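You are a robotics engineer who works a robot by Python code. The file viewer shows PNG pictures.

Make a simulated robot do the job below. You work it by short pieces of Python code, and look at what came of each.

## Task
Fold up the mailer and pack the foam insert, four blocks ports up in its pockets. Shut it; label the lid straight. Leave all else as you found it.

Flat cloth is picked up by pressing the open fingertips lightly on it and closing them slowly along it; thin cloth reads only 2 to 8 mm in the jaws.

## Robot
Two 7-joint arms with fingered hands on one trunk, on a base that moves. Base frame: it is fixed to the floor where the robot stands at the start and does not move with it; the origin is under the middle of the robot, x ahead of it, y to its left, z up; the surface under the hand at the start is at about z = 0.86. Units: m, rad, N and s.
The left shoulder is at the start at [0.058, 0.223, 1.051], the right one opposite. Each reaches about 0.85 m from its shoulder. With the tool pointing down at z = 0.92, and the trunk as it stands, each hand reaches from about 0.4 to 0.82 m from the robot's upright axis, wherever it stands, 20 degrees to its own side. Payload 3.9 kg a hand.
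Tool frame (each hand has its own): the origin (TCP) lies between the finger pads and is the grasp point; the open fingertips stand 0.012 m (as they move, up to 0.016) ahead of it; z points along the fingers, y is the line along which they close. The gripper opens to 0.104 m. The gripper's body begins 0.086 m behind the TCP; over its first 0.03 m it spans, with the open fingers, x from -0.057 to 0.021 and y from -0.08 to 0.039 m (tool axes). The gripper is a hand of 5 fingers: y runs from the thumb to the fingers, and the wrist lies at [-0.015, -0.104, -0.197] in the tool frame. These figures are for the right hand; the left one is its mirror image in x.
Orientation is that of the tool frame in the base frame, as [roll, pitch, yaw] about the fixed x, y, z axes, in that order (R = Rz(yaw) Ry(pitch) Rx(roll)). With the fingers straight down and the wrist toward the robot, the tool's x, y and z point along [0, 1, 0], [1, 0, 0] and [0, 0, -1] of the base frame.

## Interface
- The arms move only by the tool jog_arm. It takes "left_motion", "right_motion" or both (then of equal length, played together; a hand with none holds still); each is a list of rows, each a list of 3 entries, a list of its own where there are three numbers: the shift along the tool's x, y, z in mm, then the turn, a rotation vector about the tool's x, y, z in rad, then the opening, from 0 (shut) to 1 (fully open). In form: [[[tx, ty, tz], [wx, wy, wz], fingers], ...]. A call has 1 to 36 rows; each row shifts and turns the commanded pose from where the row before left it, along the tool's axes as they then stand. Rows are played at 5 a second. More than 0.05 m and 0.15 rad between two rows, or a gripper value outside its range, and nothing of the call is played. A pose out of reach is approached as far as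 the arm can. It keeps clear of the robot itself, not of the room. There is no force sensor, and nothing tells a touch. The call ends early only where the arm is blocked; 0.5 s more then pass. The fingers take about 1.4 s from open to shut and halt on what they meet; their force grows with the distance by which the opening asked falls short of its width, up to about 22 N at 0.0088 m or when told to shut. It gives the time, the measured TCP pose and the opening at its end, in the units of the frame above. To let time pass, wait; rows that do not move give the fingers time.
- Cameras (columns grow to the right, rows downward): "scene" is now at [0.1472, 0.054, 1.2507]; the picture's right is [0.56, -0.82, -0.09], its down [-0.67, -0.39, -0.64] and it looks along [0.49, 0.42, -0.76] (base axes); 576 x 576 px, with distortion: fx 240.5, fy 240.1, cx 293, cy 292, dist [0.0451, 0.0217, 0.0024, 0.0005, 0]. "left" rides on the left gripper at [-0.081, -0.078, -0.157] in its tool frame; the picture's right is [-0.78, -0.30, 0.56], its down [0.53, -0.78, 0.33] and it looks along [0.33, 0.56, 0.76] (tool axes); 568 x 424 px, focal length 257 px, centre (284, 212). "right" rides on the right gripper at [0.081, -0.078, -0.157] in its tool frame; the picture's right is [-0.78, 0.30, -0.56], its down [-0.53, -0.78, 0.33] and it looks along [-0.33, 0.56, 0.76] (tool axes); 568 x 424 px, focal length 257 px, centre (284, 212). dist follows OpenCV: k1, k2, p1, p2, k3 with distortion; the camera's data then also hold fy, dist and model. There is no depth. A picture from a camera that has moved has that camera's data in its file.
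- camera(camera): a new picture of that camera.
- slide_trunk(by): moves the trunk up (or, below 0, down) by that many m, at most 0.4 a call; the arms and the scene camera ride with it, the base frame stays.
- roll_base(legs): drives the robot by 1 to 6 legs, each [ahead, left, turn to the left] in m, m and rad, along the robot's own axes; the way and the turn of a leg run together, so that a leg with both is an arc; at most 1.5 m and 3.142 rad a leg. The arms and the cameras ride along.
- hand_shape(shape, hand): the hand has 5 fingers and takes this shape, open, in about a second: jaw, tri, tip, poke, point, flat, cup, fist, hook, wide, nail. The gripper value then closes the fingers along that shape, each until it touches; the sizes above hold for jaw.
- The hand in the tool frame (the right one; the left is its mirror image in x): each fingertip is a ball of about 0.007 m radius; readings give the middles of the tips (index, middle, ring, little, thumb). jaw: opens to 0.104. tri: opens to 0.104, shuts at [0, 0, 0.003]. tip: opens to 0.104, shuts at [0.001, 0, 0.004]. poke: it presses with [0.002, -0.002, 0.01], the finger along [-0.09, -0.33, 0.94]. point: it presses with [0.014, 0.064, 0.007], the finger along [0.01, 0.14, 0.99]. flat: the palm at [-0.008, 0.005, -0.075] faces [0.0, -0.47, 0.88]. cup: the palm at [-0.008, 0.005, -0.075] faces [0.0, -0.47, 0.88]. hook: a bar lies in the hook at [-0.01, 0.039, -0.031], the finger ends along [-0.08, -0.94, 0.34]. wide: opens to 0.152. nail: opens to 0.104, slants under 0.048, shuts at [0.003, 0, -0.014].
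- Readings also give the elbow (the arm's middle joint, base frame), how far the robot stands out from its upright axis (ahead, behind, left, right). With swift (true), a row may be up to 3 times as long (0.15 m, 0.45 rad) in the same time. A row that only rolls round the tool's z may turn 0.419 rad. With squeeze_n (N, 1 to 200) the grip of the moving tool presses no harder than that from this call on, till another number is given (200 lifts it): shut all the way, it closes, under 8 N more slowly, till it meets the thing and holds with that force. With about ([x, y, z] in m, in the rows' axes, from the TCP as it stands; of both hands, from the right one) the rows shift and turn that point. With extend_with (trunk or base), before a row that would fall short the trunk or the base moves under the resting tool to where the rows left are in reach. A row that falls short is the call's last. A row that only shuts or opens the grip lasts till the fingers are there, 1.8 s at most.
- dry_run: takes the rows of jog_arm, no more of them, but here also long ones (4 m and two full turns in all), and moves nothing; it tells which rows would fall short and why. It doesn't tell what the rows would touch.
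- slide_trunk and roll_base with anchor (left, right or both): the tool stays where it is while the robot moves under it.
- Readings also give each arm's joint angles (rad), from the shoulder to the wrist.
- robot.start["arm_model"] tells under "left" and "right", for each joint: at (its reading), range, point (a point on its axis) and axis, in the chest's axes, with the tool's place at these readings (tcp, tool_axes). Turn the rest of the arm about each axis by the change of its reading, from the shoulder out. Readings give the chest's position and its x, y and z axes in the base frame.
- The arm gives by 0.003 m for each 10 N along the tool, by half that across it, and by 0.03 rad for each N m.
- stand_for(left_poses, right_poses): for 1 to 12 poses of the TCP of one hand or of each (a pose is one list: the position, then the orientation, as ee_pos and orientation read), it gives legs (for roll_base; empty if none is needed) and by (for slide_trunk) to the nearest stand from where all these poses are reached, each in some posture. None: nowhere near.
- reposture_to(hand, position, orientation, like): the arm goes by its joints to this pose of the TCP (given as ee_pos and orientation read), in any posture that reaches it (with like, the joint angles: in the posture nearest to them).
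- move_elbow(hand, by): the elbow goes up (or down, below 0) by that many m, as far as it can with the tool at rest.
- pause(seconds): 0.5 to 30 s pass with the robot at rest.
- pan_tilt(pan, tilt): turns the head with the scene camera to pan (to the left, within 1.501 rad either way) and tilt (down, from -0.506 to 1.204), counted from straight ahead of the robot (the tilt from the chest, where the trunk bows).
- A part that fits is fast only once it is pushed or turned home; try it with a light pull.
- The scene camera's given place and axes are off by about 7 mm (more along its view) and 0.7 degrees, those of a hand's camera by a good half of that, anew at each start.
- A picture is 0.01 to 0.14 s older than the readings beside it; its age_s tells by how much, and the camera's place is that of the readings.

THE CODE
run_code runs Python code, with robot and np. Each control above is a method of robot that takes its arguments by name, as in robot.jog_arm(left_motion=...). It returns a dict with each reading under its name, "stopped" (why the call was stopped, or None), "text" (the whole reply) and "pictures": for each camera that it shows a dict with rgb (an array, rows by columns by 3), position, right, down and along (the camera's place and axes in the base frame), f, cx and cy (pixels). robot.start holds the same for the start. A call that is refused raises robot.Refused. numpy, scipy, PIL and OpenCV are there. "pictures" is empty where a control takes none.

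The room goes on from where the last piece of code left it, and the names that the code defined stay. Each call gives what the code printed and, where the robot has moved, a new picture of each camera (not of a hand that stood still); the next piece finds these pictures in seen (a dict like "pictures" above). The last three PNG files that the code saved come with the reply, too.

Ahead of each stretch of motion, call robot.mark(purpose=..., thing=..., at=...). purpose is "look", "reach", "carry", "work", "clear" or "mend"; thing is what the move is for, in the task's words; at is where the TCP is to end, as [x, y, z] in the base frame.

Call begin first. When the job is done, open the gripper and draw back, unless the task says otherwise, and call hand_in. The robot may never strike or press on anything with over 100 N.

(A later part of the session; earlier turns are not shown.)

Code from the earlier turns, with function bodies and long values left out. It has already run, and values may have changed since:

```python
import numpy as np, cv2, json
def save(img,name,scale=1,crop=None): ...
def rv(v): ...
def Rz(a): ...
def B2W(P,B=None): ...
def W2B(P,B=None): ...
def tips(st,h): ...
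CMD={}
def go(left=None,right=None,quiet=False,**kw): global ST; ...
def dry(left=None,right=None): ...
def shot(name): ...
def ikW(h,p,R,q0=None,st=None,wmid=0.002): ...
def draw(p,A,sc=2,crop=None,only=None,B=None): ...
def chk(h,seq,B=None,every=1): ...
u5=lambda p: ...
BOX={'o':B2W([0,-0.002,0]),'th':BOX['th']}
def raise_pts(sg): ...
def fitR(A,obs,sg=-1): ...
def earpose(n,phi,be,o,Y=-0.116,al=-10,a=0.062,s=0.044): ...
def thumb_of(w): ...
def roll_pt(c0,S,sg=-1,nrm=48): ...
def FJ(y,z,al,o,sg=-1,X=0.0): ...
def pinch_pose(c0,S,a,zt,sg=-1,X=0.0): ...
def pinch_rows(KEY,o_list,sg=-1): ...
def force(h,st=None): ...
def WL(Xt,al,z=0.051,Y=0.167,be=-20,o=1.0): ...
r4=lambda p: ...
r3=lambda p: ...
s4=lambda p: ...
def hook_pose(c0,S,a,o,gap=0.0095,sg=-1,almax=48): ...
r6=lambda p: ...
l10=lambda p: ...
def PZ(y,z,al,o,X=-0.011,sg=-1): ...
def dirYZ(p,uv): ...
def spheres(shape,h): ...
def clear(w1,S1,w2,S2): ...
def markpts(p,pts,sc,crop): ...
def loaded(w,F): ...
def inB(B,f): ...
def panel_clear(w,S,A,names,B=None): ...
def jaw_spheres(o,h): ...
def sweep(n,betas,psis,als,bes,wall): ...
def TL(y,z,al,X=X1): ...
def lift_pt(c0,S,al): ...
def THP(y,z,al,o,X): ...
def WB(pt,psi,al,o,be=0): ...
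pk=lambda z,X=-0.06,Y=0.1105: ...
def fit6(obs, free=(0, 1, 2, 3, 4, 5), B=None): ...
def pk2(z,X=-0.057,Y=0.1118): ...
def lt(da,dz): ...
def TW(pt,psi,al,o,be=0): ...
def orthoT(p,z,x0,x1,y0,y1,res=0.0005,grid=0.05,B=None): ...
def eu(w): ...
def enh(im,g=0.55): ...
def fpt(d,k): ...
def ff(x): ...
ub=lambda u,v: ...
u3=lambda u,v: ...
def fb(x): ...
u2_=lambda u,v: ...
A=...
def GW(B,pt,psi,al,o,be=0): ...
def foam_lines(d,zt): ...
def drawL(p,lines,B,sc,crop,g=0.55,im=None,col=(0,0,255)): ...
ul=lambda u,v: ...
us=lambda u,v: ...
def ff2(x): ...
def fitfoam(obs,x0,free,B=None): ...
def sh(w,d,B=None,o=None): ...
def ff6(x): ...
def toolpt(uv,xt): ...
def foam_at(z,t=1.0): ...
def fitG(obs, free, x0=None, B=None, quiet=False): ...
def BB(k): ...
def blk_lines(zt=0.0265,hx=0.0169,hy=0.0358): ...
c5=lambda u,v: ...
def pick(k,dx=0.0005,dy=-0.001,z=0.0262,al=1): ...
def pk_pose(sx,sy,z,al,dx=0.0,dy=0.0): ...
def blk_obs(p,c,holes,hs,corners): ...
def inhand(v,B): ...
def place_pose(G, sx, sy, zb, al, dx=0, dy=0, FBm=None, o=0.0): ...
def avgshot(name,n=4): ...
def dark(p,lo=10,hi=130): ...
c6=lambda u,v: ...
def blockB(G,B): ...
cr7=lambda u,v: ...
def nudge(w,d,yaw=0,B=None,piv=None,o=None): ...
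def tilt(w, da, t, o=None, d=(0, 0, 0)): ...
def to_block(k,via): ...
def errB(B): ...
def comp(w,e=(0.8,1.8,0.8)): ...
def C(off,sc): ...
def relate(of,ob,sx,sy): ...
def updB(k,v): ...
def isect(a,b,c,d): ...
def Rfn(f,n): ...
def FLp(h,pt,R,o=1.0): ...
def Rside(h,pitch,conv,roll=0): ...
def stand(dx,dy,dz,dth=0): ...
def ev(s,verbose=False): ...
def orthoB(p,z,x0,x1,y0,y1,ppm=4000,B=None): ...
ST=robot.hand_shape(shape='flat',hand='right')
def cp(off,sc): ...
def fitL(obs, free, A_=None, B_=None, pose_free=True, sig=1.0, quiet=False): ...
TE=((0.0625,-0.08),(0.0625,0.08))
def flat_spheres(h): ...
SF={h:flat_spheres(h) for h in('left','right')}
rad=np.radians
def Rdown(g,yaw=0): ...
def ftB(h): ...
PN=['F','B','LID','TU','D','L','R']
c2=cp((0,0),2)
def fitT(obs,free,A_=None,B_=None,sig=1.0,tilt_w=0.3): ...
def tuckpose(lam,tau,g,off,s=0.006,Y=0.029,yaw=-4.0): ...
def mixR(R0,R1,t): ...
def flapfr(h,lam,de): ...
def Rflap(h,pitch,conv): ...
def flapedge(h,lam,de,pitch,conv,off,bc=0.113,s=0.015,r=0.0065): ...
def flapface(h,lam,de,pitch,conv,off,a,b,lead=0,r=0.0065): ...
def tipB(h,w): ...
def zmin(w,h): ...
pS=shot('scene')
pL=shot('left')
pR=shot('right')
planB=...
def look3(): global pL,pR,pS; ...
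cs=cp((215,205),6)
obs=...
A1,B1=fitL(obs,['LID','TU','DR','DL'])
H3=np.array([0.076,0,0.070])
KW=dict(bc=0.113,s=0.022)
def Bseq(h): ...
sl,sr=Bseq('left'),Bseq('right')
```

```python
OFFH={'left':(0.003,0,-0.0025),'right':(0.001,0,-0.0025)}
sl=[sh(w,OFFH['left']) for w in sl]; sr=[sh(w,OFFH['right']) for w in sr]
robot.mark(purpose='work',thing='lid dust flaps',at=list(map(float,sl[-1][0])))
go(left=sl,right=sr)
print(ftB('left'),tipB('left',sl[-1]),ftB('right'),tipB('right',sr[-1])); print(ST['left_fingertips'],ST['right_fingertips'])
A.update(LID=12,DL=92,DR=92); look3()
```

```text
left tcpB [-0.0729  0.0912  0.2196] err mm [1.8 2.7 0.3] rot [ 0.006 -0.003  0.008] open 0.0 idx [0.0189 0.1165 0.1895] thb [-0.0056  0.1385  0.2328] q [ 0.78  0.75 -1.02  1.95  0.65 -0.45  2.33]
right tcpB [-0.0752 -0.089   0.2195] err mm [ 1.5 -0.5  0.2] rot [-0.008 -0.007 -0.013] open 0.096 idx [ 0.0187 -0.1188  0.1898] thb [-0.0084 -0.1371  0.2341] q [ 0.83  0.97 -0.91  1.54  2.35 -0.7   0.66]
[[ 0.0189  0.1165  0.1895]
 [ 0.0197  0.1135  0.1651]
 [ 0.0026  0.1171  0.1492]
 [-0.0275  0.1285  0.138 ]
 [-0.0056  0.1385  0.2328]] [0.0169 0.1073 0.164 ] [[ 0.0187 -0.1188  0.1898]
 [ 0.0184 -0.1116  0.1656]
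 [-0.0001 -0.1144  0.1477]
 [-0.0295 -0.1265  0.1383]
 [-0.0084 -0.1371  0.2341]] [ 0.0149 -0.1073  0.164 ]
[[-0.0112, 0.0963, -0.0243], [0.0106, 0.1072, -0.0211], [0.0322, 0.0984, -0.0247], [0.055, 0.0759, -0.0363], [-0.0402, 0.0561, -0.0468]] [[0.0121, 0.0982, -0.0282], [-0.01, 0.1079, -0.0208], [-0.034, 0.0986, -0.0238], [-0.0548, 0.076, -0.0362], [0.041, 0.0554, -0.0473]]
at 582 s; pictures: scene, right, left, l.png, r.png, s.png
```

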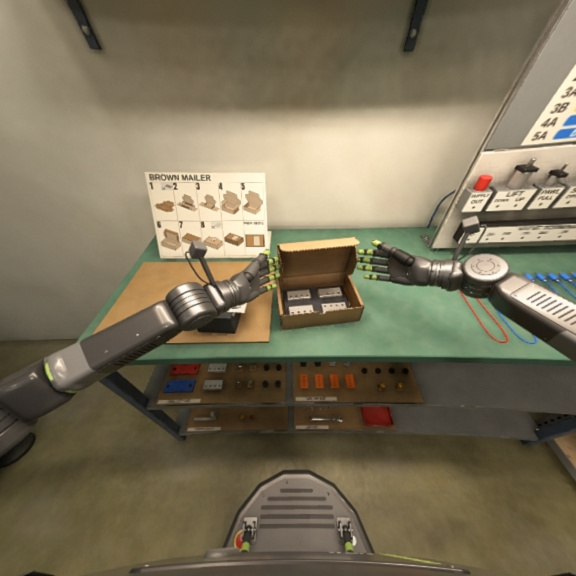

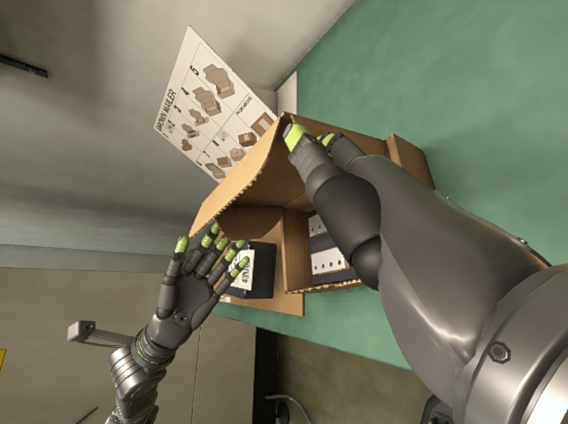

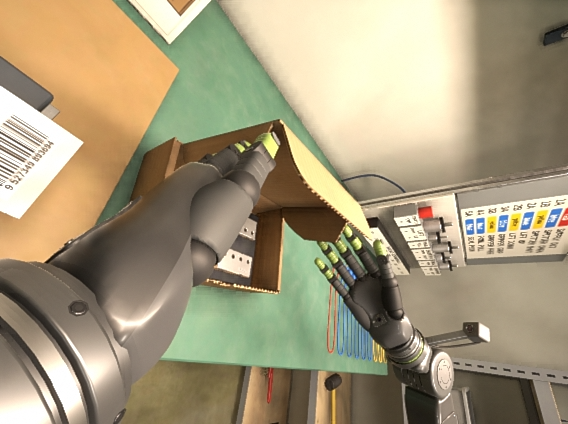

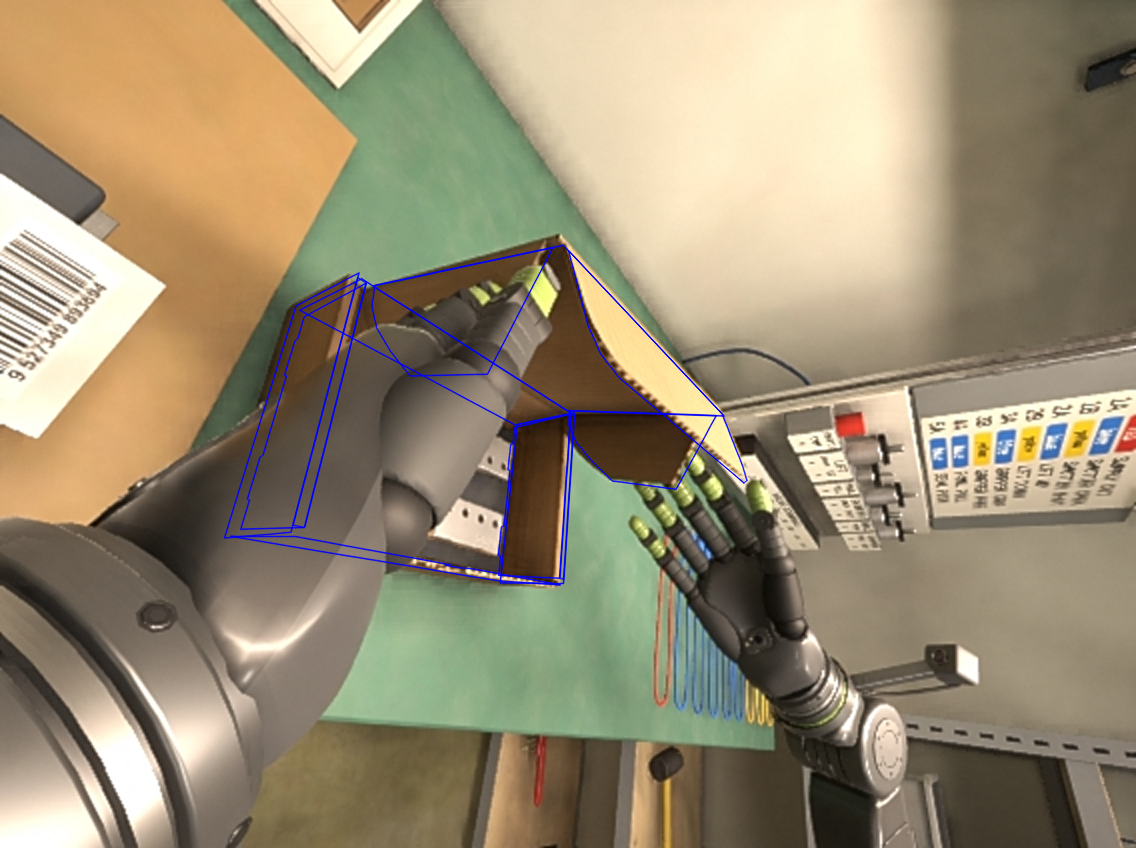

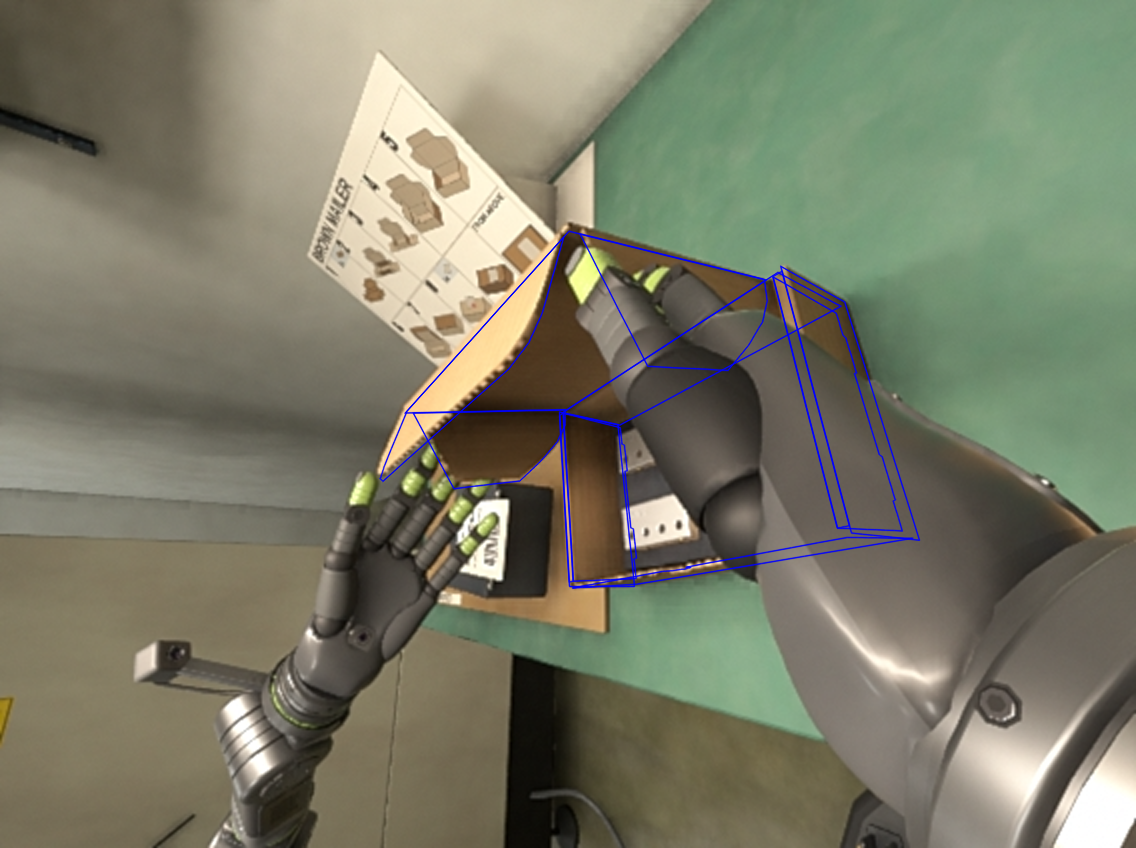

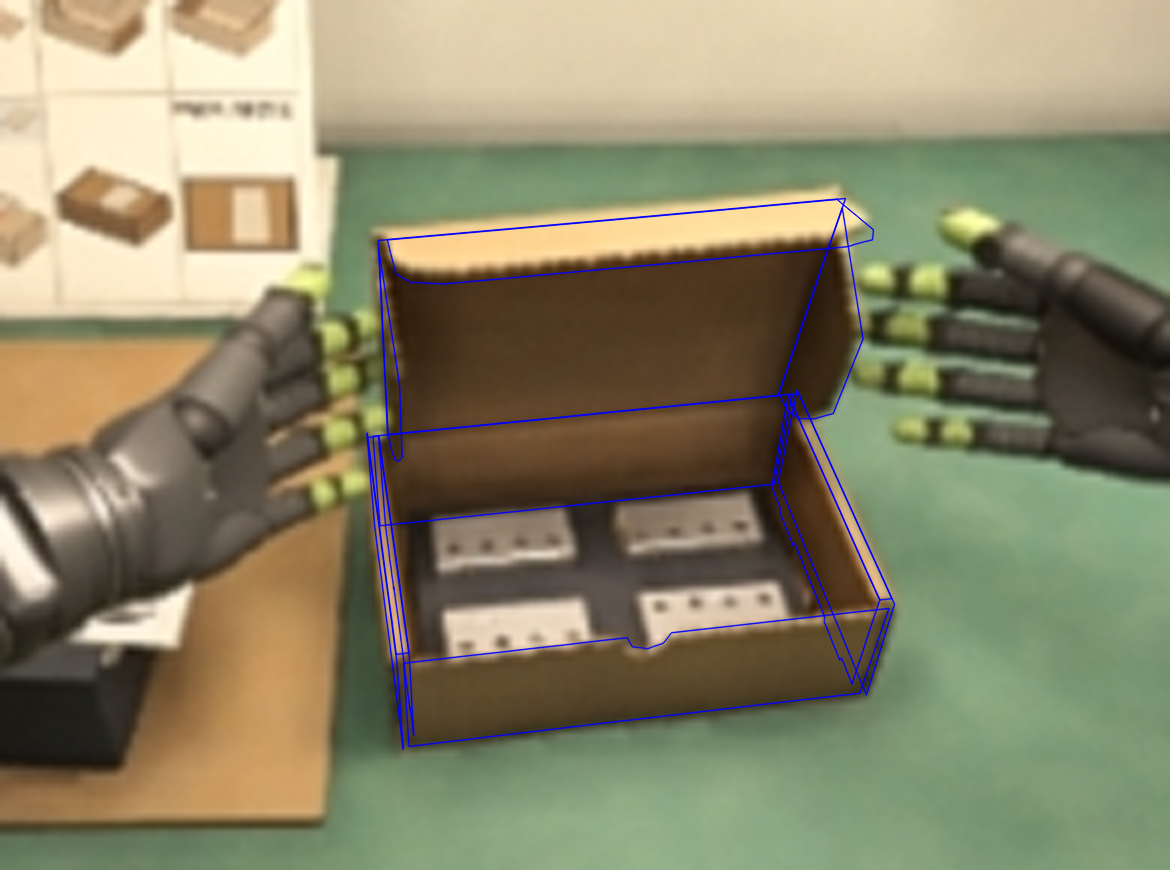

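```python
def Rflap2(h,pitch,conv,roll):
    sg=1 if h=='left' else -1; R=rv([0,rad(pitch),0])@rv([0,0,-sg*rad(conv)])@rv([sg*rad(roll),0,0]); return Rfn(R@[1,0,0],R@[0,-sg,0])
def dragpose(h,lam,Yt,pitch,conv,roll,a=0.039,b=0.102):
    sg=1 if h=='left' else -1; l=rad(lam)
    return FLp(h,H3+a*np.array([-np.cos(l),0,-np.sin(l)])+b*np.array([-np.sin(l),0,np.cos(l)])+[0,sg*Yt,0],Rflap2(h,pitch,conv,roll))
print(tipB('left',dragpose('left',11.5,0.107,25,28,0)),tipB('left',CMD['left']),tipB('right',CMD['right']))
lams=[14,19,25,31,37,43,49,54,58]
def dragseq(h): return [dragpose(h,l,np.interp(l,[12,58],[0.1068,0.1052]),np.interp(l,[12,58],[26,54]),np.interp(l,[12,58],[28,32]),np.interp(l,[12,58],[0,-4])) for l in lams]
sl,sr=dragseq('left'),dragseq('right')
for l,a,b in zip(lams,sl,sr):
    print(l,tipB('left',a),round(float(clear(a,SF['left'],b,SF['right'])),3),zmin(a,'left'),panel_clear(a,SF['left'],{**A,'LID':l-1.5},['TU','LID','L1']))
print(np.round(W2B(SF['left'][:,:3]@sl[-1][1].T+sl[-1][0])[[15,31,47,63,71]],4))
chk('left',sl,every=4); chk('right',sr,every=4); dry(left=sl,right=sr)
```

```text
[0.0174 0.107  0.1622] [0.0169 0.1073 0.164 ] [ 0.0149 -0.1073  0.164 ]
14 [0.0135 0.1067 0.1595] 0.199 0.128 {'TU': 0.0232, 'LID': 0.0263, 'L1': 0.054}
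19 [0.0059 0.1066 0.1537] 0.199 0.124 {'TU': 0.0234, 'LID': 0.023, 'L1': 0.0507}
25 [-0.0025  0.1063  0.146 ] 0.198 0.12 {'TU': 0.0246, 'LID': 0.0194, 'L1': 0.0461}
31 [-0.01    0.1061  0.1373] 0.198 0.114 {'TU': 0.0252, 'LID': 0.0162, 'L1': 0.0407}
37 [-0.0165  0.1059  0.128 ] 0.197 0.108 {'TU': 0.0243, 'LID': 0.0136, 'L1': 0.0346}
43 [-0.0221  0.1057  0.118 ] 0.197 0.102 {'TU': 0.0242, 'LID': 0.0117, 'L1': 0.0279}
49 [-0.0266  0.1055  0.1075] 0.197 0.093 {'TU': 0.0248, 'LID': 0.0104, 'L1': 0.0189}
54 [-0.0294  0.1053  0.0984] 0.196 0.085 {'TU': 0.0257, 'LID': 0.0098, 'L1': 0.0111}
58 [-0.0312  0.1052  0.091 ] 0.196 0.078 {'TU': 0.027, 'LID': 0.0094, 'L1': 0.0048}
[[-0.0178  0.1125  0.1123]
 [-0.0312  0.1052  0.091 ]
 [-0.0544  0.1098  0.0857]
 [-0.0846  0.1223  0.0903]
 [-0.0147  0.1397  0.1599]]
0 [ 0.42  0.42 -0.46  1.95  0.89 -0.81  1.73] e0.0000 el [-0.43  0.57  0.12] wr [-0.2   0.42  0.25]
4 [ 0.41  0.4  -0.42  1.95  0.98 -0.97  1.89] e0.0000 el [-0.43  0.57  0.12] wr [-0.2   0.42  0.26]
8 [ 0.45  0.43 -0.44  1.87  1.12 -1.01  2.  ] e0.0000 el [-0.42  0.58  0.12] wr [-0.18  0.43  0.25]
0 [ 0.57  0.72 -0.37  1.52  1.87 -1.01  0.92] e0.0000 el [-0.42 -0.21  0.18] wr [-0.13 -0.15  0.25]
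4 [ 0.57  0.7  -0.32  1.51  1.8  -1.19  1.18] e0.0000 el [-0.41 -0.2   0.18] wr [-0.13 -0.16  0.26]
8 [ 0.66  0.71 -0.45  1.39  1.85 -1.26  1.32] e0.0000 el [-0.4  -0.21  0.2 ] wr [-0.11 -0.16  0.25]
every row is in reach
left fingertips at the last pose, as now bent (base frame): [[0.449, 0.161, 0.971], [0.439, 0.149, 0.952], [0.416, 0.145, 0.945], [0.383, 0.145, 0.95], [0.439, 0.186, 1.019]]
right fingertips at the last pose, as now bent (base frame): [[0.532, -0.051, 0.972], [0.516, -0.049, 0.951], [0.497, -0.06, 0.945], [0.473, -0.083, 0.95], [0.543, -0.075, 1.019]]
at 583 s; pictures: scene
```

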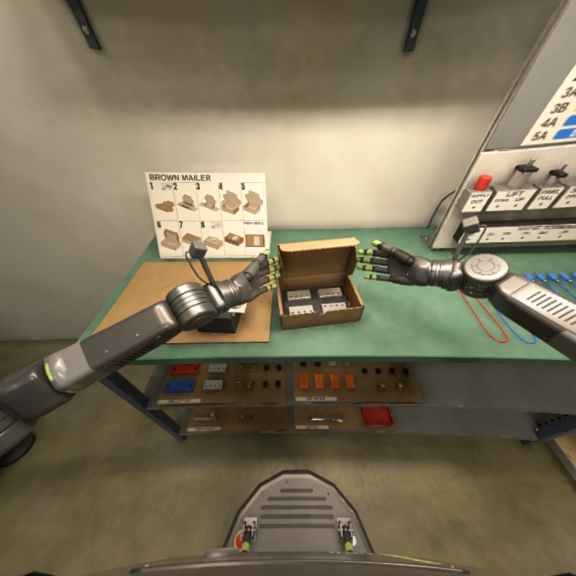

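```python
robot.mark(purpose='work',thing='lid',at=list(map(float,sl[-1][0])))
go(left=sl,right=sr)
print(ftB('left'),tipB('left',sl[-1]),ftB('right'),tipB('right',sr[-1])); print(ST['left_fingertips'],ST['right_fingertips'])
A.update(LID=55,DL=95,DR=95); look3()
```

```text
left tcpB [-0.0802  0.0943  0.1857] err mm [ 0.9 -0.4 -1.2] rot [ 0.    -0.003  0.001] open 0.0 idx [-0.016   0.1139  0.1101] thb [-0.016   0.1395  0.1577] q [ 0.89  0.79 -1.13  1.87  1.26 -0.5   2.31]
right tcpB [-0.0808 -0.0946  0.1868] err mm [ 0.2  0.1 -0.1] rot [-0.005  0.    -0.002] open 0.096 idx [-0.0174 -0.1143  0.1124] thb [-0.0165 -0.1406  0.1598] q [ 0.98  0.94 -1.09  1.4   2.32 -0.96  1.14]
[[-0.016   0.1139  0.1101]
 [-0.0298  0.106   0.0906]
 [-0.0518  0.1102  0.0844]
 [-0.0834  0.1219  0.0891]
 [-0.016   0.1395  0.1577]] [-0.0312  0.1052  0.091 ] [[-0.0174 -0.1143  0.1124]
 [-0.031  -0.1063  0.0912]
 [-0.0539 -0.1107  0.0846]
 [-0.0842 -0.1226  0.0904]
 [-0.0165 -0.1406  0.1598]] [-0.0312 -0.1052  0.091 ]
[[-0.012, 0.097, -0.0256], [0.0107, 0.1059, -0.0197], [0.0322, 0.0984, -0.0247], [0.055, 0.0759, -0.0363], [-0.0402, 0.0561, -0.0468]] [[0.0124, 0.0957, -0.0252], [-0.0112, 0.1062, -0.0192], [-0.0336, 0.0985, -0.0244], [-0.0548, 0.076, -0.0362], [0.041, 0.0554, -0.0473]]
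at 585 s; pictures: scene, right, left, l.png, r.png, s.png
```

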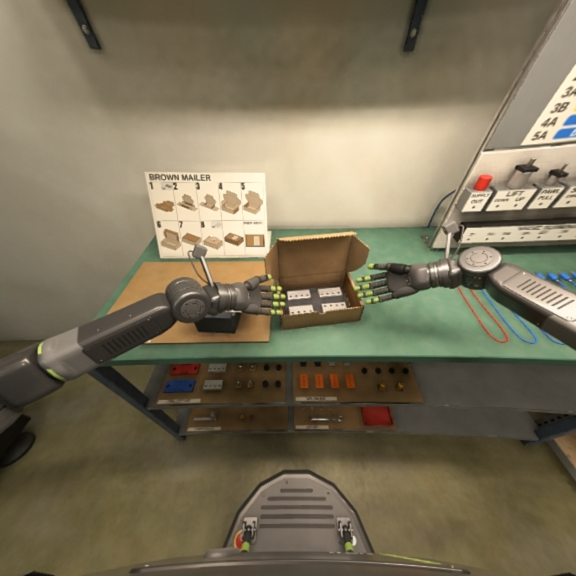

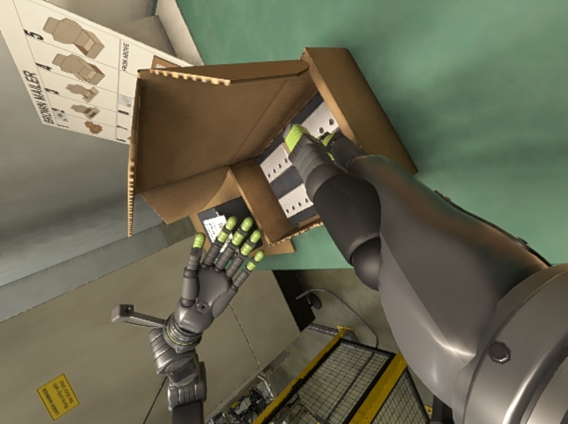

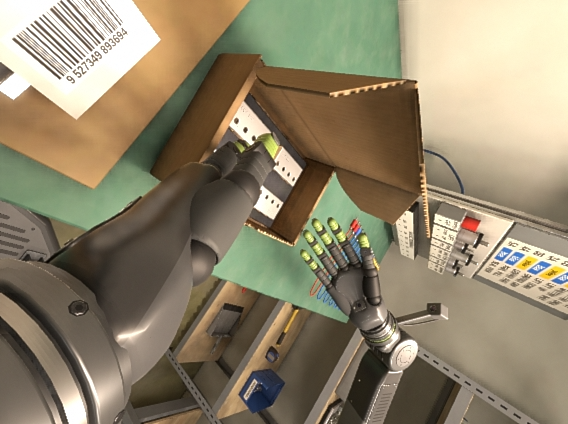

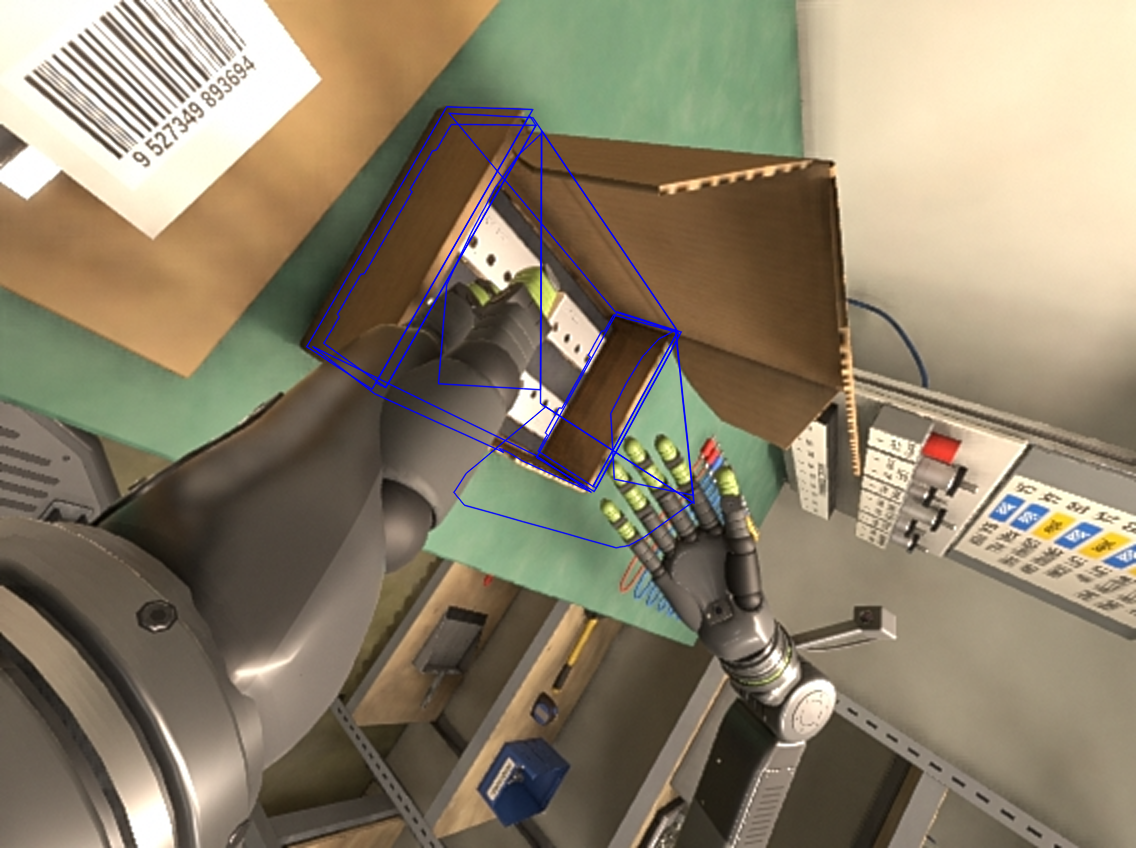

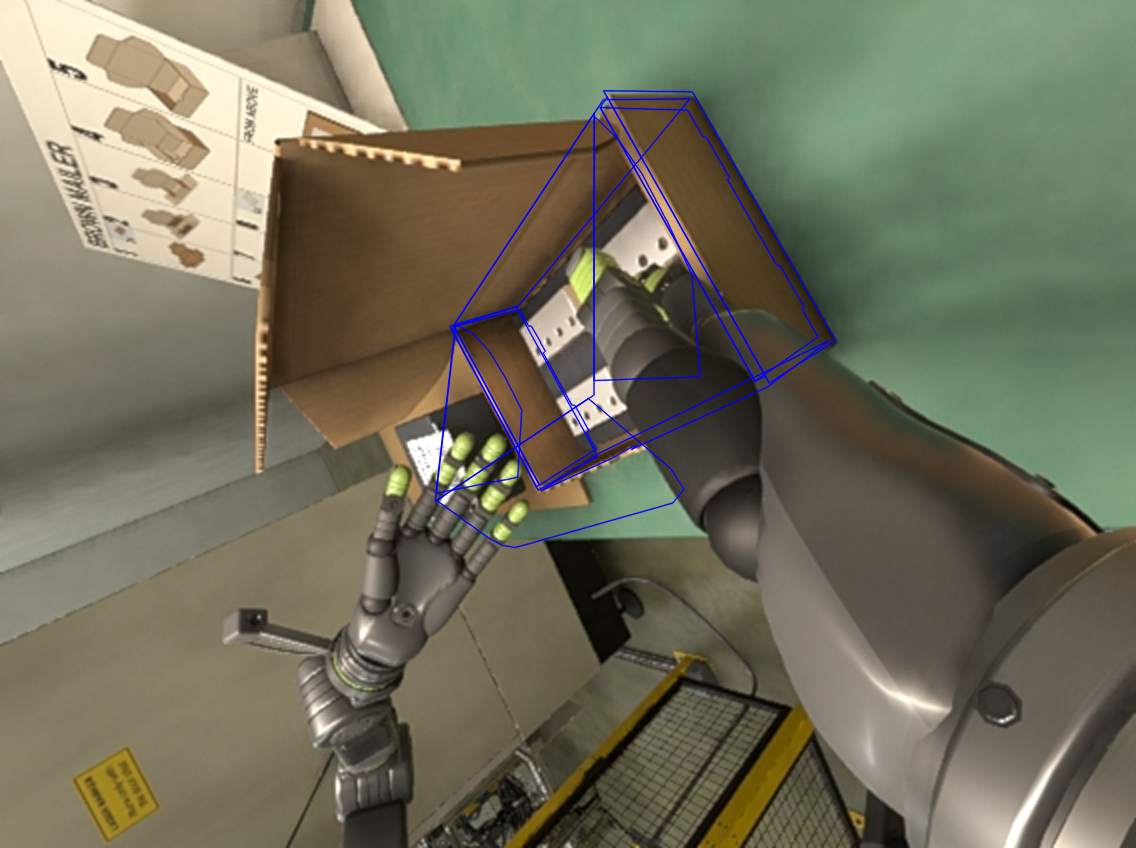

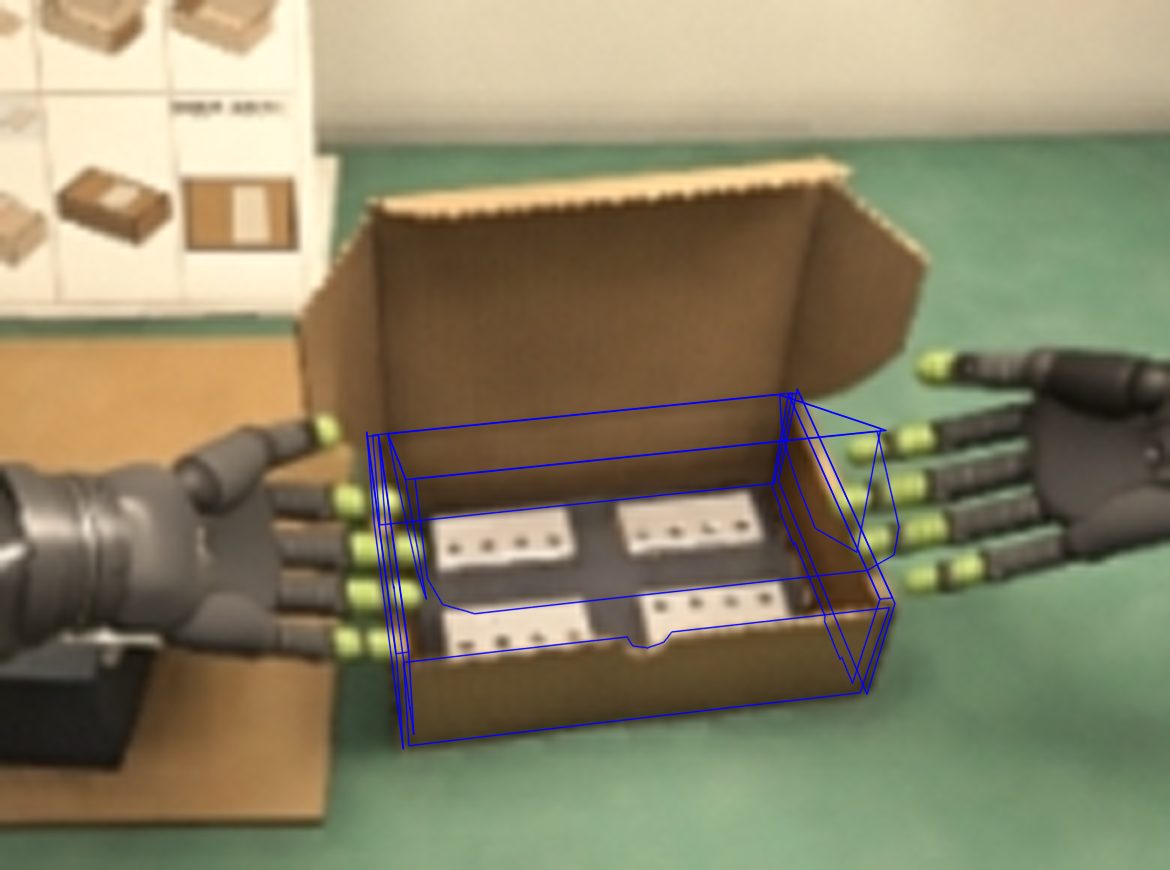

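```python
save(pL['rgb'],'l.png',5,(200,40,440,260)); save(pR['rgb'],'r.png',5,(115,35,355,255))
cs=cp((215,205),6)
obs=[(pL,'LID',(0.150,0.107),c2(833,164)),(pL,'DL',(0.061,-0.124),c2(661,189)),(pL,'DR',(0.061,0.124),c2(790,449)),(pL,'LID',(0,-0.107),c2(675,335)),(pL,'F',(0.0697,0.115),c2(588,491)),(pL,'F',(0,-0.115),c2(302,345)),(pL,'TU',TE,c2(846,340)),(pL,'TU',TE,c2(856,460)),
 (pR,'LID',(0.150,-0.107),c2(277,142)),(pR,'DR',(0.061,0.124),c2(460,165)),(pR,'DL',(0.061,-0.124),c2(335,449)),(pR,'LID',(0,0.107),c2(459,329)),(pR,'F',(0.0697,-0.115),c2(543,491)),(pR,'F',(0,0.115),c2(834,342)),(pR,'TU',TE,c2(261,340)),(pR,'TU',TE,c2(260,460)),
 (pS,'DR',(0.061,0.124),cs(929,262)),(pS,'DL',(0.061,-0.124),cs(299,319)),(pS,'F',(0,-0.115),cs(408,746)),(pS,'F',(0,0.115),cs(858,693)),(pS,'F',(0.0697,0.115),cs(889,605)),(pS,'TU',TE,cs(450,216)),(pS,'TU',TE,cs(800,183)),(pS,'LID',(0.150,0.107),cs(371,203)),(pS,'LID',(0.150,-0.107),cs(830,159))]
A.update(LID=3,DL=50,DR=50)
A1,B1=fitL(obs,['LID','TU','DR','DL'])
```

```text
{'LID': np.float64(1.5), 'TU': np.float64(61.1), 'DR': np.float64(48.9), 'DL': np.float64(49.0)} dX,dY,dyaw,dz [-1.8  1.2  0.2 -2.4] shifts [ 0.5 -0.2 -0.1 -0.5 -0.3  0.5] 
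res [ 0.5  0.4  0.6  0.2  0.3  0.9 -2.5 -3.6 -1.   0.4  2.   1.5 -0.2 -0.7  1.2  0.1 -0.7  0.1 -0.3  0.3 -0.  -2.1  0.6  0.6 -1.6  0.5  0.6  0.4  0.5 -0.6 -0.7
  0.1  0.1  0.5  0.3  0.2 -0.   0.8 -0.5 -0.3  0.  -0.1 -0.4  0.4]
at 585 s; pictures: l.png, r.png
```

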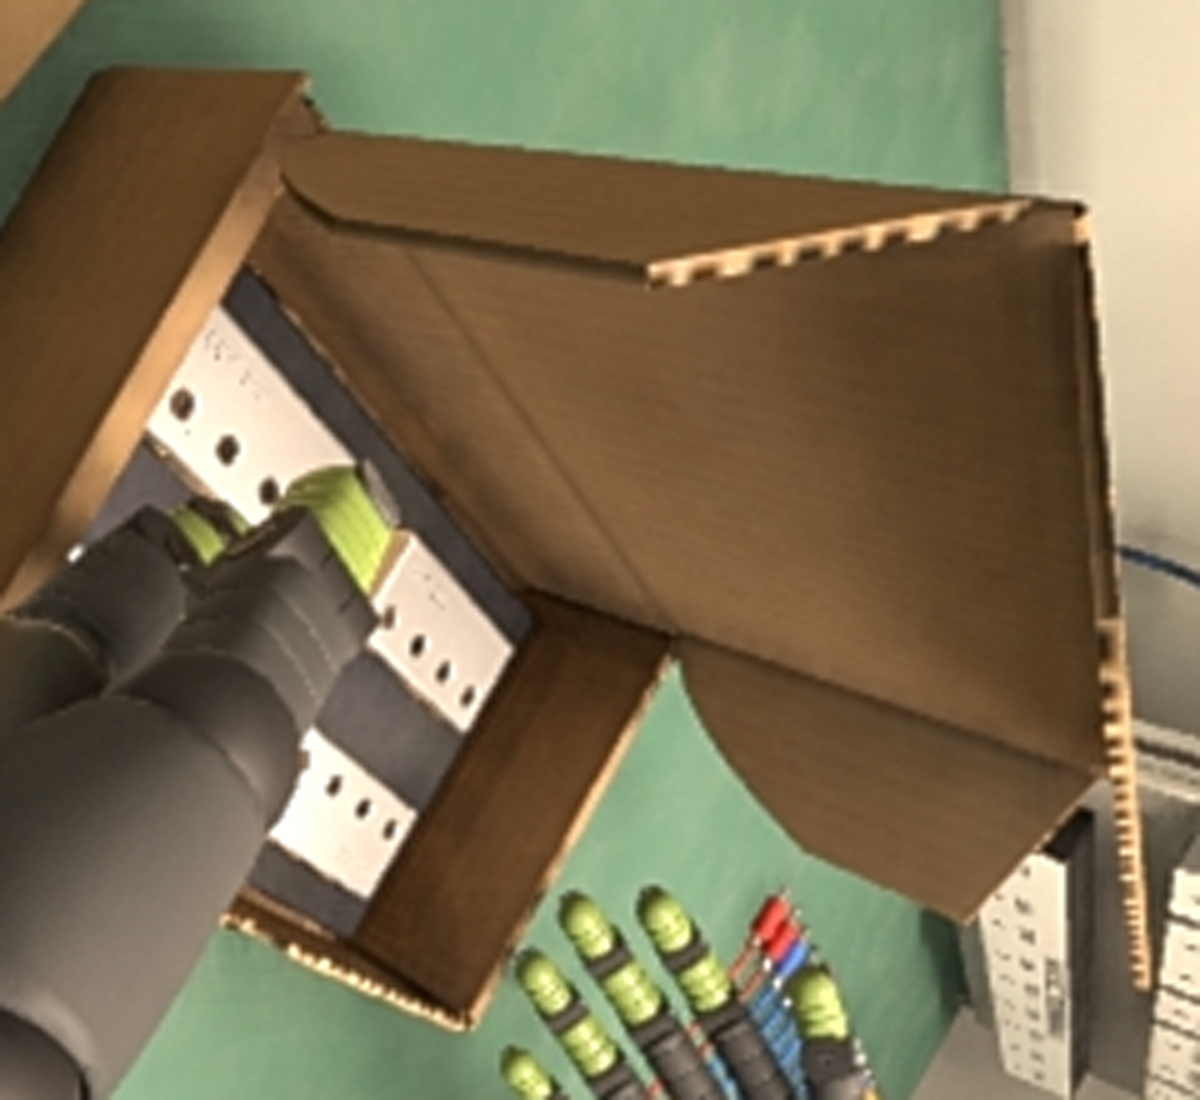

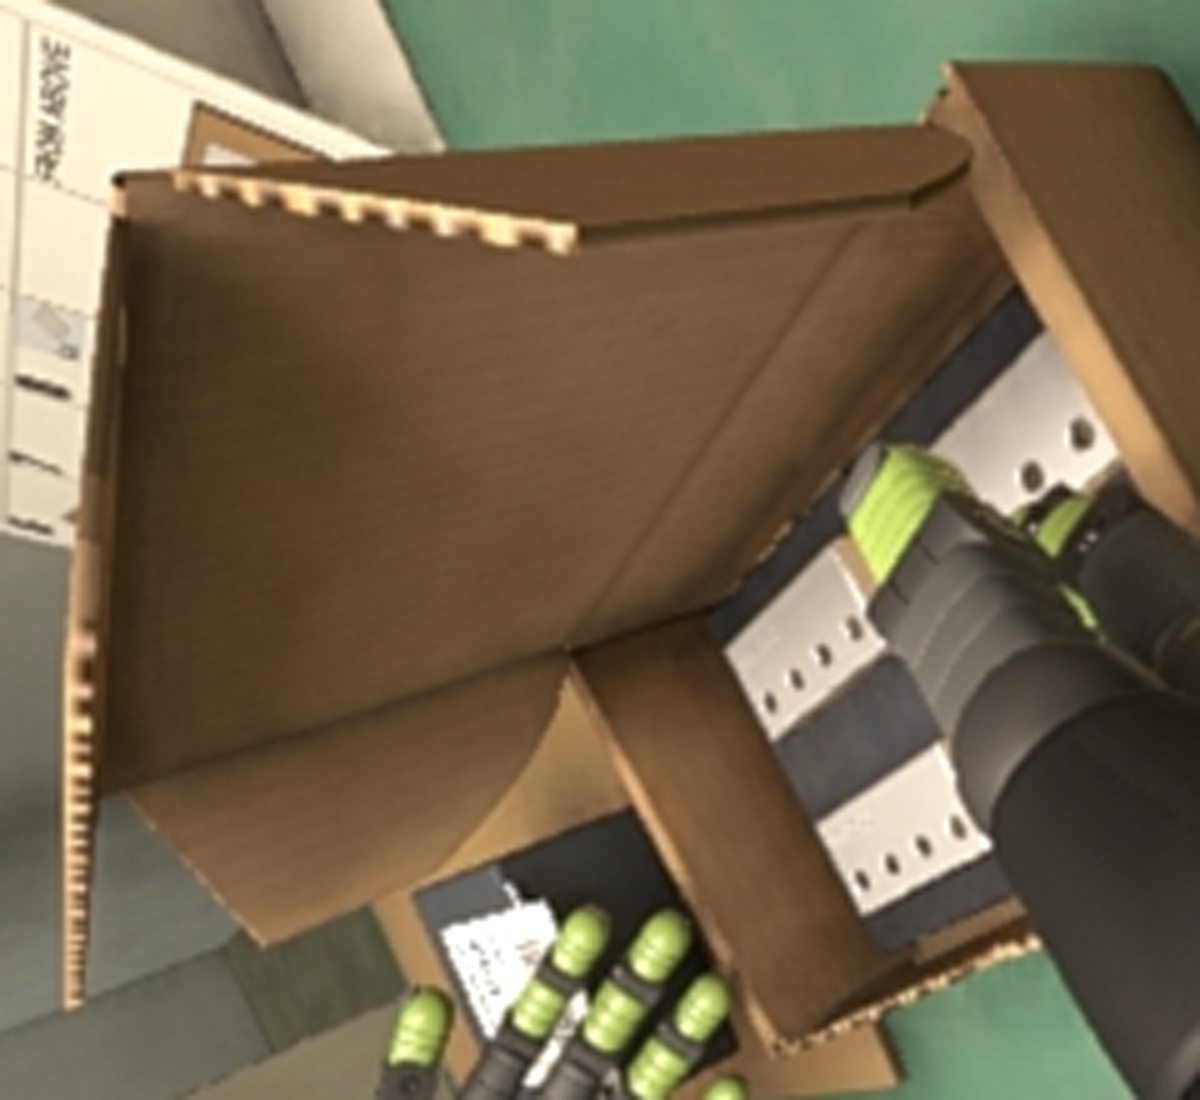

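```python
BOX.update(o=np.r_[(0.7*B1['o']+0.3*BOX['o'])[:2],0.86],th=B1['th']); A.update(LID=1.5,TU=61,DL=49,DR=49); H3=np.array([0.076,0,0.070])
def tri_spheres(o,h):
    S=[]
    def seg(a,b,r0,r1,n=4):
        for t in np.linspace(0,1,n): S.append((*(np.array(a)*(1-t)+np.array(b)*t),r0*(1-t)+r1*t))
    mcp=[(0.012,0.027,-0.066),(-0.007,0.029,-0.066),(-0.026,0.024,-0.069),(-0.044,0.017,-0.073)]
    for m,x in zip(mcp[:2],(0.0087,-0.0087)):
        t=np.array((x,0.0075+0.052*o,0.004)); pip=np.array((x,0.036+0.028*o,-0.027-0.008*o)); seg(m,pip,0.011,0.0095,6); seg(pip,t,0.0095,0.0072,6)
    t=np.array((0,-0.008-0.052*o,0.003)); ip=np.array((0,-0.026-0.026*o,-0.03)); seg(t,ip,0.0075,0.011,6); seg(ip,(0,-0.028-0.006*o,-0.065),0.012,0.018,4)
    for m,t in zip(mcp[2:],[(-0.025,-0.007,-0.055),(-0.036,-0.008,-0.062)]): pip=np.array(m)+[0,-0.005,0.038]; seg(m,pip,0.011,0.0095); seg(pip,t,0.0095,0.008)
    for m in mcp: seg(m,(m[0]*0.55-0.008,-0.035,-0.125),0.013,0.02)
    seg((-0.015,-0.045,-0.135),(-0.015,-0.104,-0.197),0.033,0.045)
    seg((0.02,-0.055,-0.145),(0.081,-0.083,-0.165),0.008,0.008); S.append((0.085,-0.085,-0.166,0.024))
    S=np.array(S)
    if h=='left': S[:,0]*=-1
    return S
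def lidfr(h,lam):
    sg=1 if h=='left' else -1; l=rad(lam)
    return H3+[0,sg*0.107,0],np.array([0,sg,0.]),np.array([np.cos(l),0,np.sin(l)]),np.array([-np.sin(l),0,np.cos(l)])
def corner(h,lam,de,a=0.042,bt=0.112,chi=33,phi=35,db=6,offT=0,wF=0.0085,back=0,o=None):
    # thumb on the flap at (a,bt); fingers behind the lid at height wF
    O,eu,ew,eb=lidfr(h,lam); d=rad(de)
    T=O+a*(np.cos(d)*eu-np.sin(d)*ew)+(0.0082-offT/1000)*(np.sin(d)*eu+np.cos(d)*ew)+bt*eb
    c=rad(chi); y0=-np.sin(c)*eu+np.cos(c)*ew; dg=-np.cos(c)*eu-np.sin(c)*ew
    y=np.cos(rad(db))*y0+np.sin(rad(db))*eb; dn=np.sin(rad(db))*y0-np.cos(rad(db))*eb
    z=np.cos(rad(phi))*dn+np.sin(rad(phi))*dg; x=np.cross(y,z); R=np.c_[x,y,z]
    if o is None:
        D=(wF+0.0087*abs(x@ew)-(T-O)@ew)/(y@ew); o=(D-0.0155)/0.104
    p=T-R@np.array([0,-0.008-0.052*o,0.003])-back*z
    return [B2W(p),Rz(BOX['th'])@R,o]
for h in('left','right'):
    q=np.array(ST[h+'_joint angles'])
    for lam,de,db in((2,49,10),(6,92,10),(30,94,4),(60,95,-5)):
        w=corner(h,lam,de,db=db,o=None if de>80 else 0.5); S=tri_spheres(w[2],h); Aa={**A,'LID':lam,'DL':de,'DR':de}
        q,e,W=ikW(h,w[0],w[1],q)
        P=['TU','LID','D'+h[0].upper(),h[0].upper()+'1']
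        print(h,lam,'o%.2f'%w[2],np.round(W2B(w[0]),3),np.round(q,2),'e%.4f'%e,'wr',np.round(W[5],2),'el',np.round(W[3],2))
        print('    tips',panel_clear(w,S[[11,23,24]],Aa,P),'rest',panel_clear(w,np.delete(S,[10,11,22,23,24,25],0),Aa,P))
```

```text
left 2 o0.50 [0.074 0.124 0.19 ] [ 1.12  0.4  -0.8   1.06  1.51 -0.97 -0.01] e0.0000 wr [0.03 0.3  0.32] el [-0.23  0.44  0.26]
    tips {'TU': 0.0268, 'LID': 0.0171, 'DL': 0.0, 'L1': 0.102} rest {'TU': 0.0265, 'LID': 0.0244, 'DL': 0.0056, 'L1': 0.1126}
left 6 o0.50 [0.05  0.097 0.188] [ 1.06  0.43 -0.85  1.24  1.41 -0.87  0.11] e0.0000 wr [-0.    0.27  0.32] el [-0.24  0.45  0.25]
    tips {'TU': 0.0174, 'LID': 0.0007, 'DL': -0.0005, 'L1': 0.0956} rest {'TU': 0.0117, 'LID': 0.008, 'DL': 0.0065, 'L1': 0.1046}
left 30 o0.48 [0.006 0.096 0.164] [ 0.89  0.56 -0.91  1.63  0.97 -0.63  0.32] e0.0000 wr [-0.09  0.26  0.28] el [-0.28  0.49  0.22]
    tips {'TU': 0.0236, 'LID': -0.0002, 'DL': -0.0005, 'L1': 0.0644} rest {'TU': 0.0162, 'LID': 0.0083, 'DL': 0.0059, 'L1': 0.073}
left 60 o0.48 [-0.028  0.095  0.114] [ 0.58  0.54 -0.88  1.8   0.13 -0.43  0.59] e0.0000 wr [-0.17  0.25  0.19] el [-0.34  0.5   0.15]
    tips {'TU': 0.0328, 'LID': -0.0011, 'DL': -0.0004, 'L1': 0.0078} rest {'TU': 0.0168, 'LID': 0.0089, 'DL': 0.0049, 'L1': 0.0145}
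right 2 o0.50 [ 0.074 -0.124  0.19 ] [ 1.43  0.25 -0.83  0.13  1.87 -1.35 -0.85] e0.0199 wr [ 0.   -0.29  0.32] el [-0.28 -0.19  0.35]
    tips {'TU': 0.0268, 'LID': 0.0171, 'DR': 0.0, 'R1': 0.102} rest {'TU': 0.0265, 'LID': 0.0244, 'DR': 0.0056, 'R1': 0.1126}
right 6 o0.50 [ 0.05  -0.097  0.188] [ 1.27  0.32 -0.58  0.48  1.65 -1.36 -0.71] e0.0000 wr [-0.   -0.27  0.32] el [-0.3  -0.21  0.31]
    tips {'TU': 0.0174, 'LID': 0.0007, 'DR': -0.0005, 'R1': 0.0956} rest {'TU': 0.0117, 'LID': 0.008, 'DR': 0.0065, 'R1': 0.1046}
right 30 o0.48 [ 0.006 -0.096  0.164] [ 0.84  0.52 -0.44  1.2   1.63 -1.1  -0.71] e0.0000 wr [-0.09 -0.26  0.28] el [-0.39 -0.26  0.21]
    tips {'TU': 0.0236, 'LID': -0.0002, 'DR': -0.0005, 'R1': 0.0644} rest {'TU': 0.0162, 'LID': 0.0083, 'DR': 0.0059, 'R1': 0.073}
right 60 o0.48 [-0.028 -0.095  0.114] [ 0.44  0.44 -0.16  1.47  1.58 -0.91 -1.13] e0.0000 wr [-0.17 -0.25  0.19] el [-0.47 -0.23  0.12]
    tips {'TU': 0.0328, 'LID': -0.0011, 'DR': -0.0004, 'R1': 0.0078} rest {'TU': 0.0168, 'LID': 0.0089, 'DR': 0.0049, 'R1': 0.0145}
at 585 s; pictures: none, as the robot has not moved
```

```python
for chi,phi,db0 in((33,25,22),(25,25,22),(25,15,22),(25,30,28),(20,25,18)):
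  print('==',chi,phi,db0)
  for h in('right',):
    q=np.array(ST[h+'_joint angles'])
    for lam,de,db,bk in((2,49,db0,0.035),(2,49,db0,0),(6,92,db0-3,0),(30,94,db0*0.5,0),(60,95,-3,0)):
        w=corner(h,lam,de,chi=chi,phi=phi,db=db,back=bk,o=None if de>80 else 0.5); S=tri_spheres(w[2],h); Aa={**A,'LID':lam,'DL':de,'DR':de}
        q,e,W=ikW(h,w[0],w[1],q)
        P=['TU','LID','D'+h[0].upper(),h[0].upper()+'1']; O,eu,ew,eb=lidfr(h,lam); t=W2B(S[[11,23],:3]@w[1].T+w[0])-O
        print(h,lam,'o%.2f'%w[2],np.round(q,2),'e%.4f'%e,'fing u,w,b',np.round(np.c_[t@eu,t@ew,t@eb],3).tolist(),'rest',list(panel_clear(w,np.delete(S,[10,11,22,23,24,25],0),Aa,P).values()))
```

```text
== 33 25 22
right 2 o0.50 [ 1.28  0.37 -0.46  0.51  1.61 -1.32 -0.84] e0.0000 fing u,w,b [[0.012, 0.019, 0.169], [0.024, 0.03, 0.162]] rest [0.0354, 0.0338, 0.0264, 0.1459]
right 2 o0.50 [ 1.22  0.34 -0.45  0.53  1.6  -1.27 -0.86] e0.0000 fing u,w,b [[-0.007, 0.021, 0.14], [0.005, 0.032, 0.133]] rest [0.017, 0.017, 0.0033, 0.1124]
right 6 o0.53 [ 1.07  0.44 -0.54  0.91  1.63 -1.16 -0.66] e0.0000 fing u,w,b [[-0.036, 0.009, 0.138], [-0.024, 0.019, 0.131]] rest [0.0049, 0.0049, 0.0058, 0.1048]
right 30 o0.50 [ 0.71  0.52 -0.35  1.38  1.54 -0.96 -0.77] e0.0000 fing u,w,b [[-0.038, 0.008, 0.128], [-0.025, 0.018, 0.12]] rest [0.009, 0.0058, 0.0051, 0.0726]
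right 60 o0.48 [ 0.35  0.45 -0.18  1.6   1.51 -0.72 -1.16] e0.0000 fing u,w,b [[-0.038, 0.008, 0.111], [-0.025, 0.016, 0.104]] rest [0.0101, 0.0076, 0.0035, 0.0139]
== 25 25 22
right 2 o0.50 [ 1.15  0.46 -0.48  0.81  1.58 -1.17 -0.6 ] e0.0000 fing u,w,b [[0.019, 0.021, 0.169], [0.032, 0.031, 0.162]] rest [0.0401, 0.038, 0.0248, 0.1455]
right 2 o0.50 [ 1.1   0.42 -0.47  0.8   1.56 -1.12 -0.63] e0.0000 fing u,w,b [[0.0, 0.026, 0.14], [0.013, 0.035, 0.133]] rest [0.0228, 0.0219, 0.0023, 0.1123]
right 6 o0.47 [ 0.99  0.49 -0.52  1.09  1.53 -1.04 -0.47] e0.0000 fing u,w,b [[-0.026, 0.009, 0.136], [-0.013, 0.017, 0.129]] rest [0.005, 0.0049, 0.0058, 0.1044]
right 30 o0.44 [ 0.63  0.53 -0.31  1.47  1.46 -0.86 -0.64] e0.0000 fing u,w,b [[-0.028, 0.008, 0.127], [-0.014, 0.016, 0.119]] rest [0.0094, 0.0059, 0.0053, 0.0717]
right 60 o0.43 [ 0.3   0.41 -0.12  1.6   1.55 -0.66 -1.15] e0.0000 fing u,w,b [[-0.028, 0.008, 0.112], [-0.014, 0.015, 0.104]] rest [0.0133, 0.0079, 0.0041, 0.0128]
== 25 15 22
right 2 o0.50 [ 1.1   0.55 -0.6   1.07  1.48 -1.02 -0.44] e0.0000 fing u,w,b [[0.013, 0.019, 0.17], [0.028, 0.027, 0.166]] rest [0.0352, 0.0335, 0.022, 0.146]
right 2 o0.50 [ 1.06  0.49 -0.58  1.03  1.45 -0.98 -0.48] e0.0000 fing u,w,b [[-0.0, 0.026, 0.138], [0.014, 0.035, 0.134]] rest [0.0213, 0.0207, 0.0001, 0.1125]
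right 6 o0.47 [ 0.98  0.57 -0.65  1.26  1.39 -0.9  -0.32] e0.0000 fing u,w,b [[-0.027, 0.009, 0.134], [-0.012, 0.017, 0.13]] rest [0.0041, 0.0038, 0.004, 0.105]
right 30 o0.44 [ 0.64  0.66 -0.51  1.61  1.26 -0.62 -0.41] e0.0000 fing u,w,b [[-0.028, 0.009, 0.125], [-0.013, 0.016, 0.121]] rest [0.008, 0.0049, 0.0035, 0.0718]
right 60 o0.43 [ 0.46  0.8  -0.73  1.7   0.41 -0.02  0.26] e0.0000 fing u,w,b [[-0.029, 0.008, 0.11], [-0.013, 0.015, 0.106]] rest [0.0047, 0.007, 0.0021, 0.0124]
== 25 30 28
right 2 o0.50 [ 1.12  0.42 -0.33  0.72  1.63 -1.23 -0.74] e0.0000 fing u,w,b [[0.024, 0.017, 0.174], [0.036, 0.027, 0.166]] rest [0.0444, 0.0419, 0.0251, 0.1435]
right 2 o0.50 [ 1.08  0.37 -0.32  0.72  1.61 -1.18 -0.77] e0.0000 fing u,w,b [[0.002, 0.023, 0.147], [0.014, 0.033, 0.139]] rest [0.0215, 0.0202, 0.003, 0.1115]
right 6 o0.50 [ 0.94  0.43 -0.37  1.02  1.6  -1.09 -0.62] e0.0000 fing u,w,b [[-0.026, 0.009, 0.144], [-0.014, 0.018, 0.136]] rest [0.0051, 0.0051, 0.007, 0.1034]
right 30 o0.45 [ 0.63  0.47 -0.22  1.38  1.57 -0.95 -0.78] e0.0000 fing u,w,b [[-0.027, 0.008, 0.131], [-0.015, 0.017, 0.122]] rest [0.0077, 0.0058, 0.0064, 0.0711]
right 60 o0.43 [ 0.33  0.38 -0.08  1.53  1.6  -0.79 -1.17] e0.0000 fing u,w,b [[-0.028, 0.008, 0.112], [-0.014, 0.014, 0.104]] rest [0.0167, 0.0083, 0.005, 0.0128]
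== 20 25 18
right 2 o0.50 [ 1.16  0.49 -0.57  0.88  1.53 -1.11 -0.43] e0.0000 fing u,w,b [[0.022, 0.026, 0.166], [0.036, 0.034, 0.159]] rest [0.0425, 0.0403, 0.0246, 0.1461]
right 2 o0.50 [ 1.11  0.45 -0.55  0.87  1.5  -1.07 -0.45] e0.0000 fing u,w,b [[0.004, 0.03, 0.135], [0.018, 0.038, 0.128]] rest [0.0287, 0.0275, 0.0019, 0.1125]
right 6 o0.43 [ 1.    0.53 -0.61  1.15  1.47 -0.99 -0.29] e0.0000 fing u,w,b [[-0.021, 0.009, 0.13], [-0.006, 0.016, 0.123]] rest [0.0077, 0.0057, 0.0054, 0.1046]
right 30 o0.41 [ 0.62  0.58 -0.37  1.51  1.4  -0.76 -0.48] e0.0000 fing u,w,b [[-0.022, 0.008, 0.124], [-0.008, 0.015, 0.117]] rest [0.0109, 0.0063, 0.0051, 0.0715]
right 60 o0.40 [ 0.27  0.41 -0.13  1.6   1.61 -0.59 -1.14] e0.0000 fing u,w,b [[-0.023, 0.008, 0.112], [-0.008, 0.013, 0.104]] rest [0.0146, 0.008, 0.0042, 0.0121]
at 585 s; pictures: none, as the robot has not moved
```

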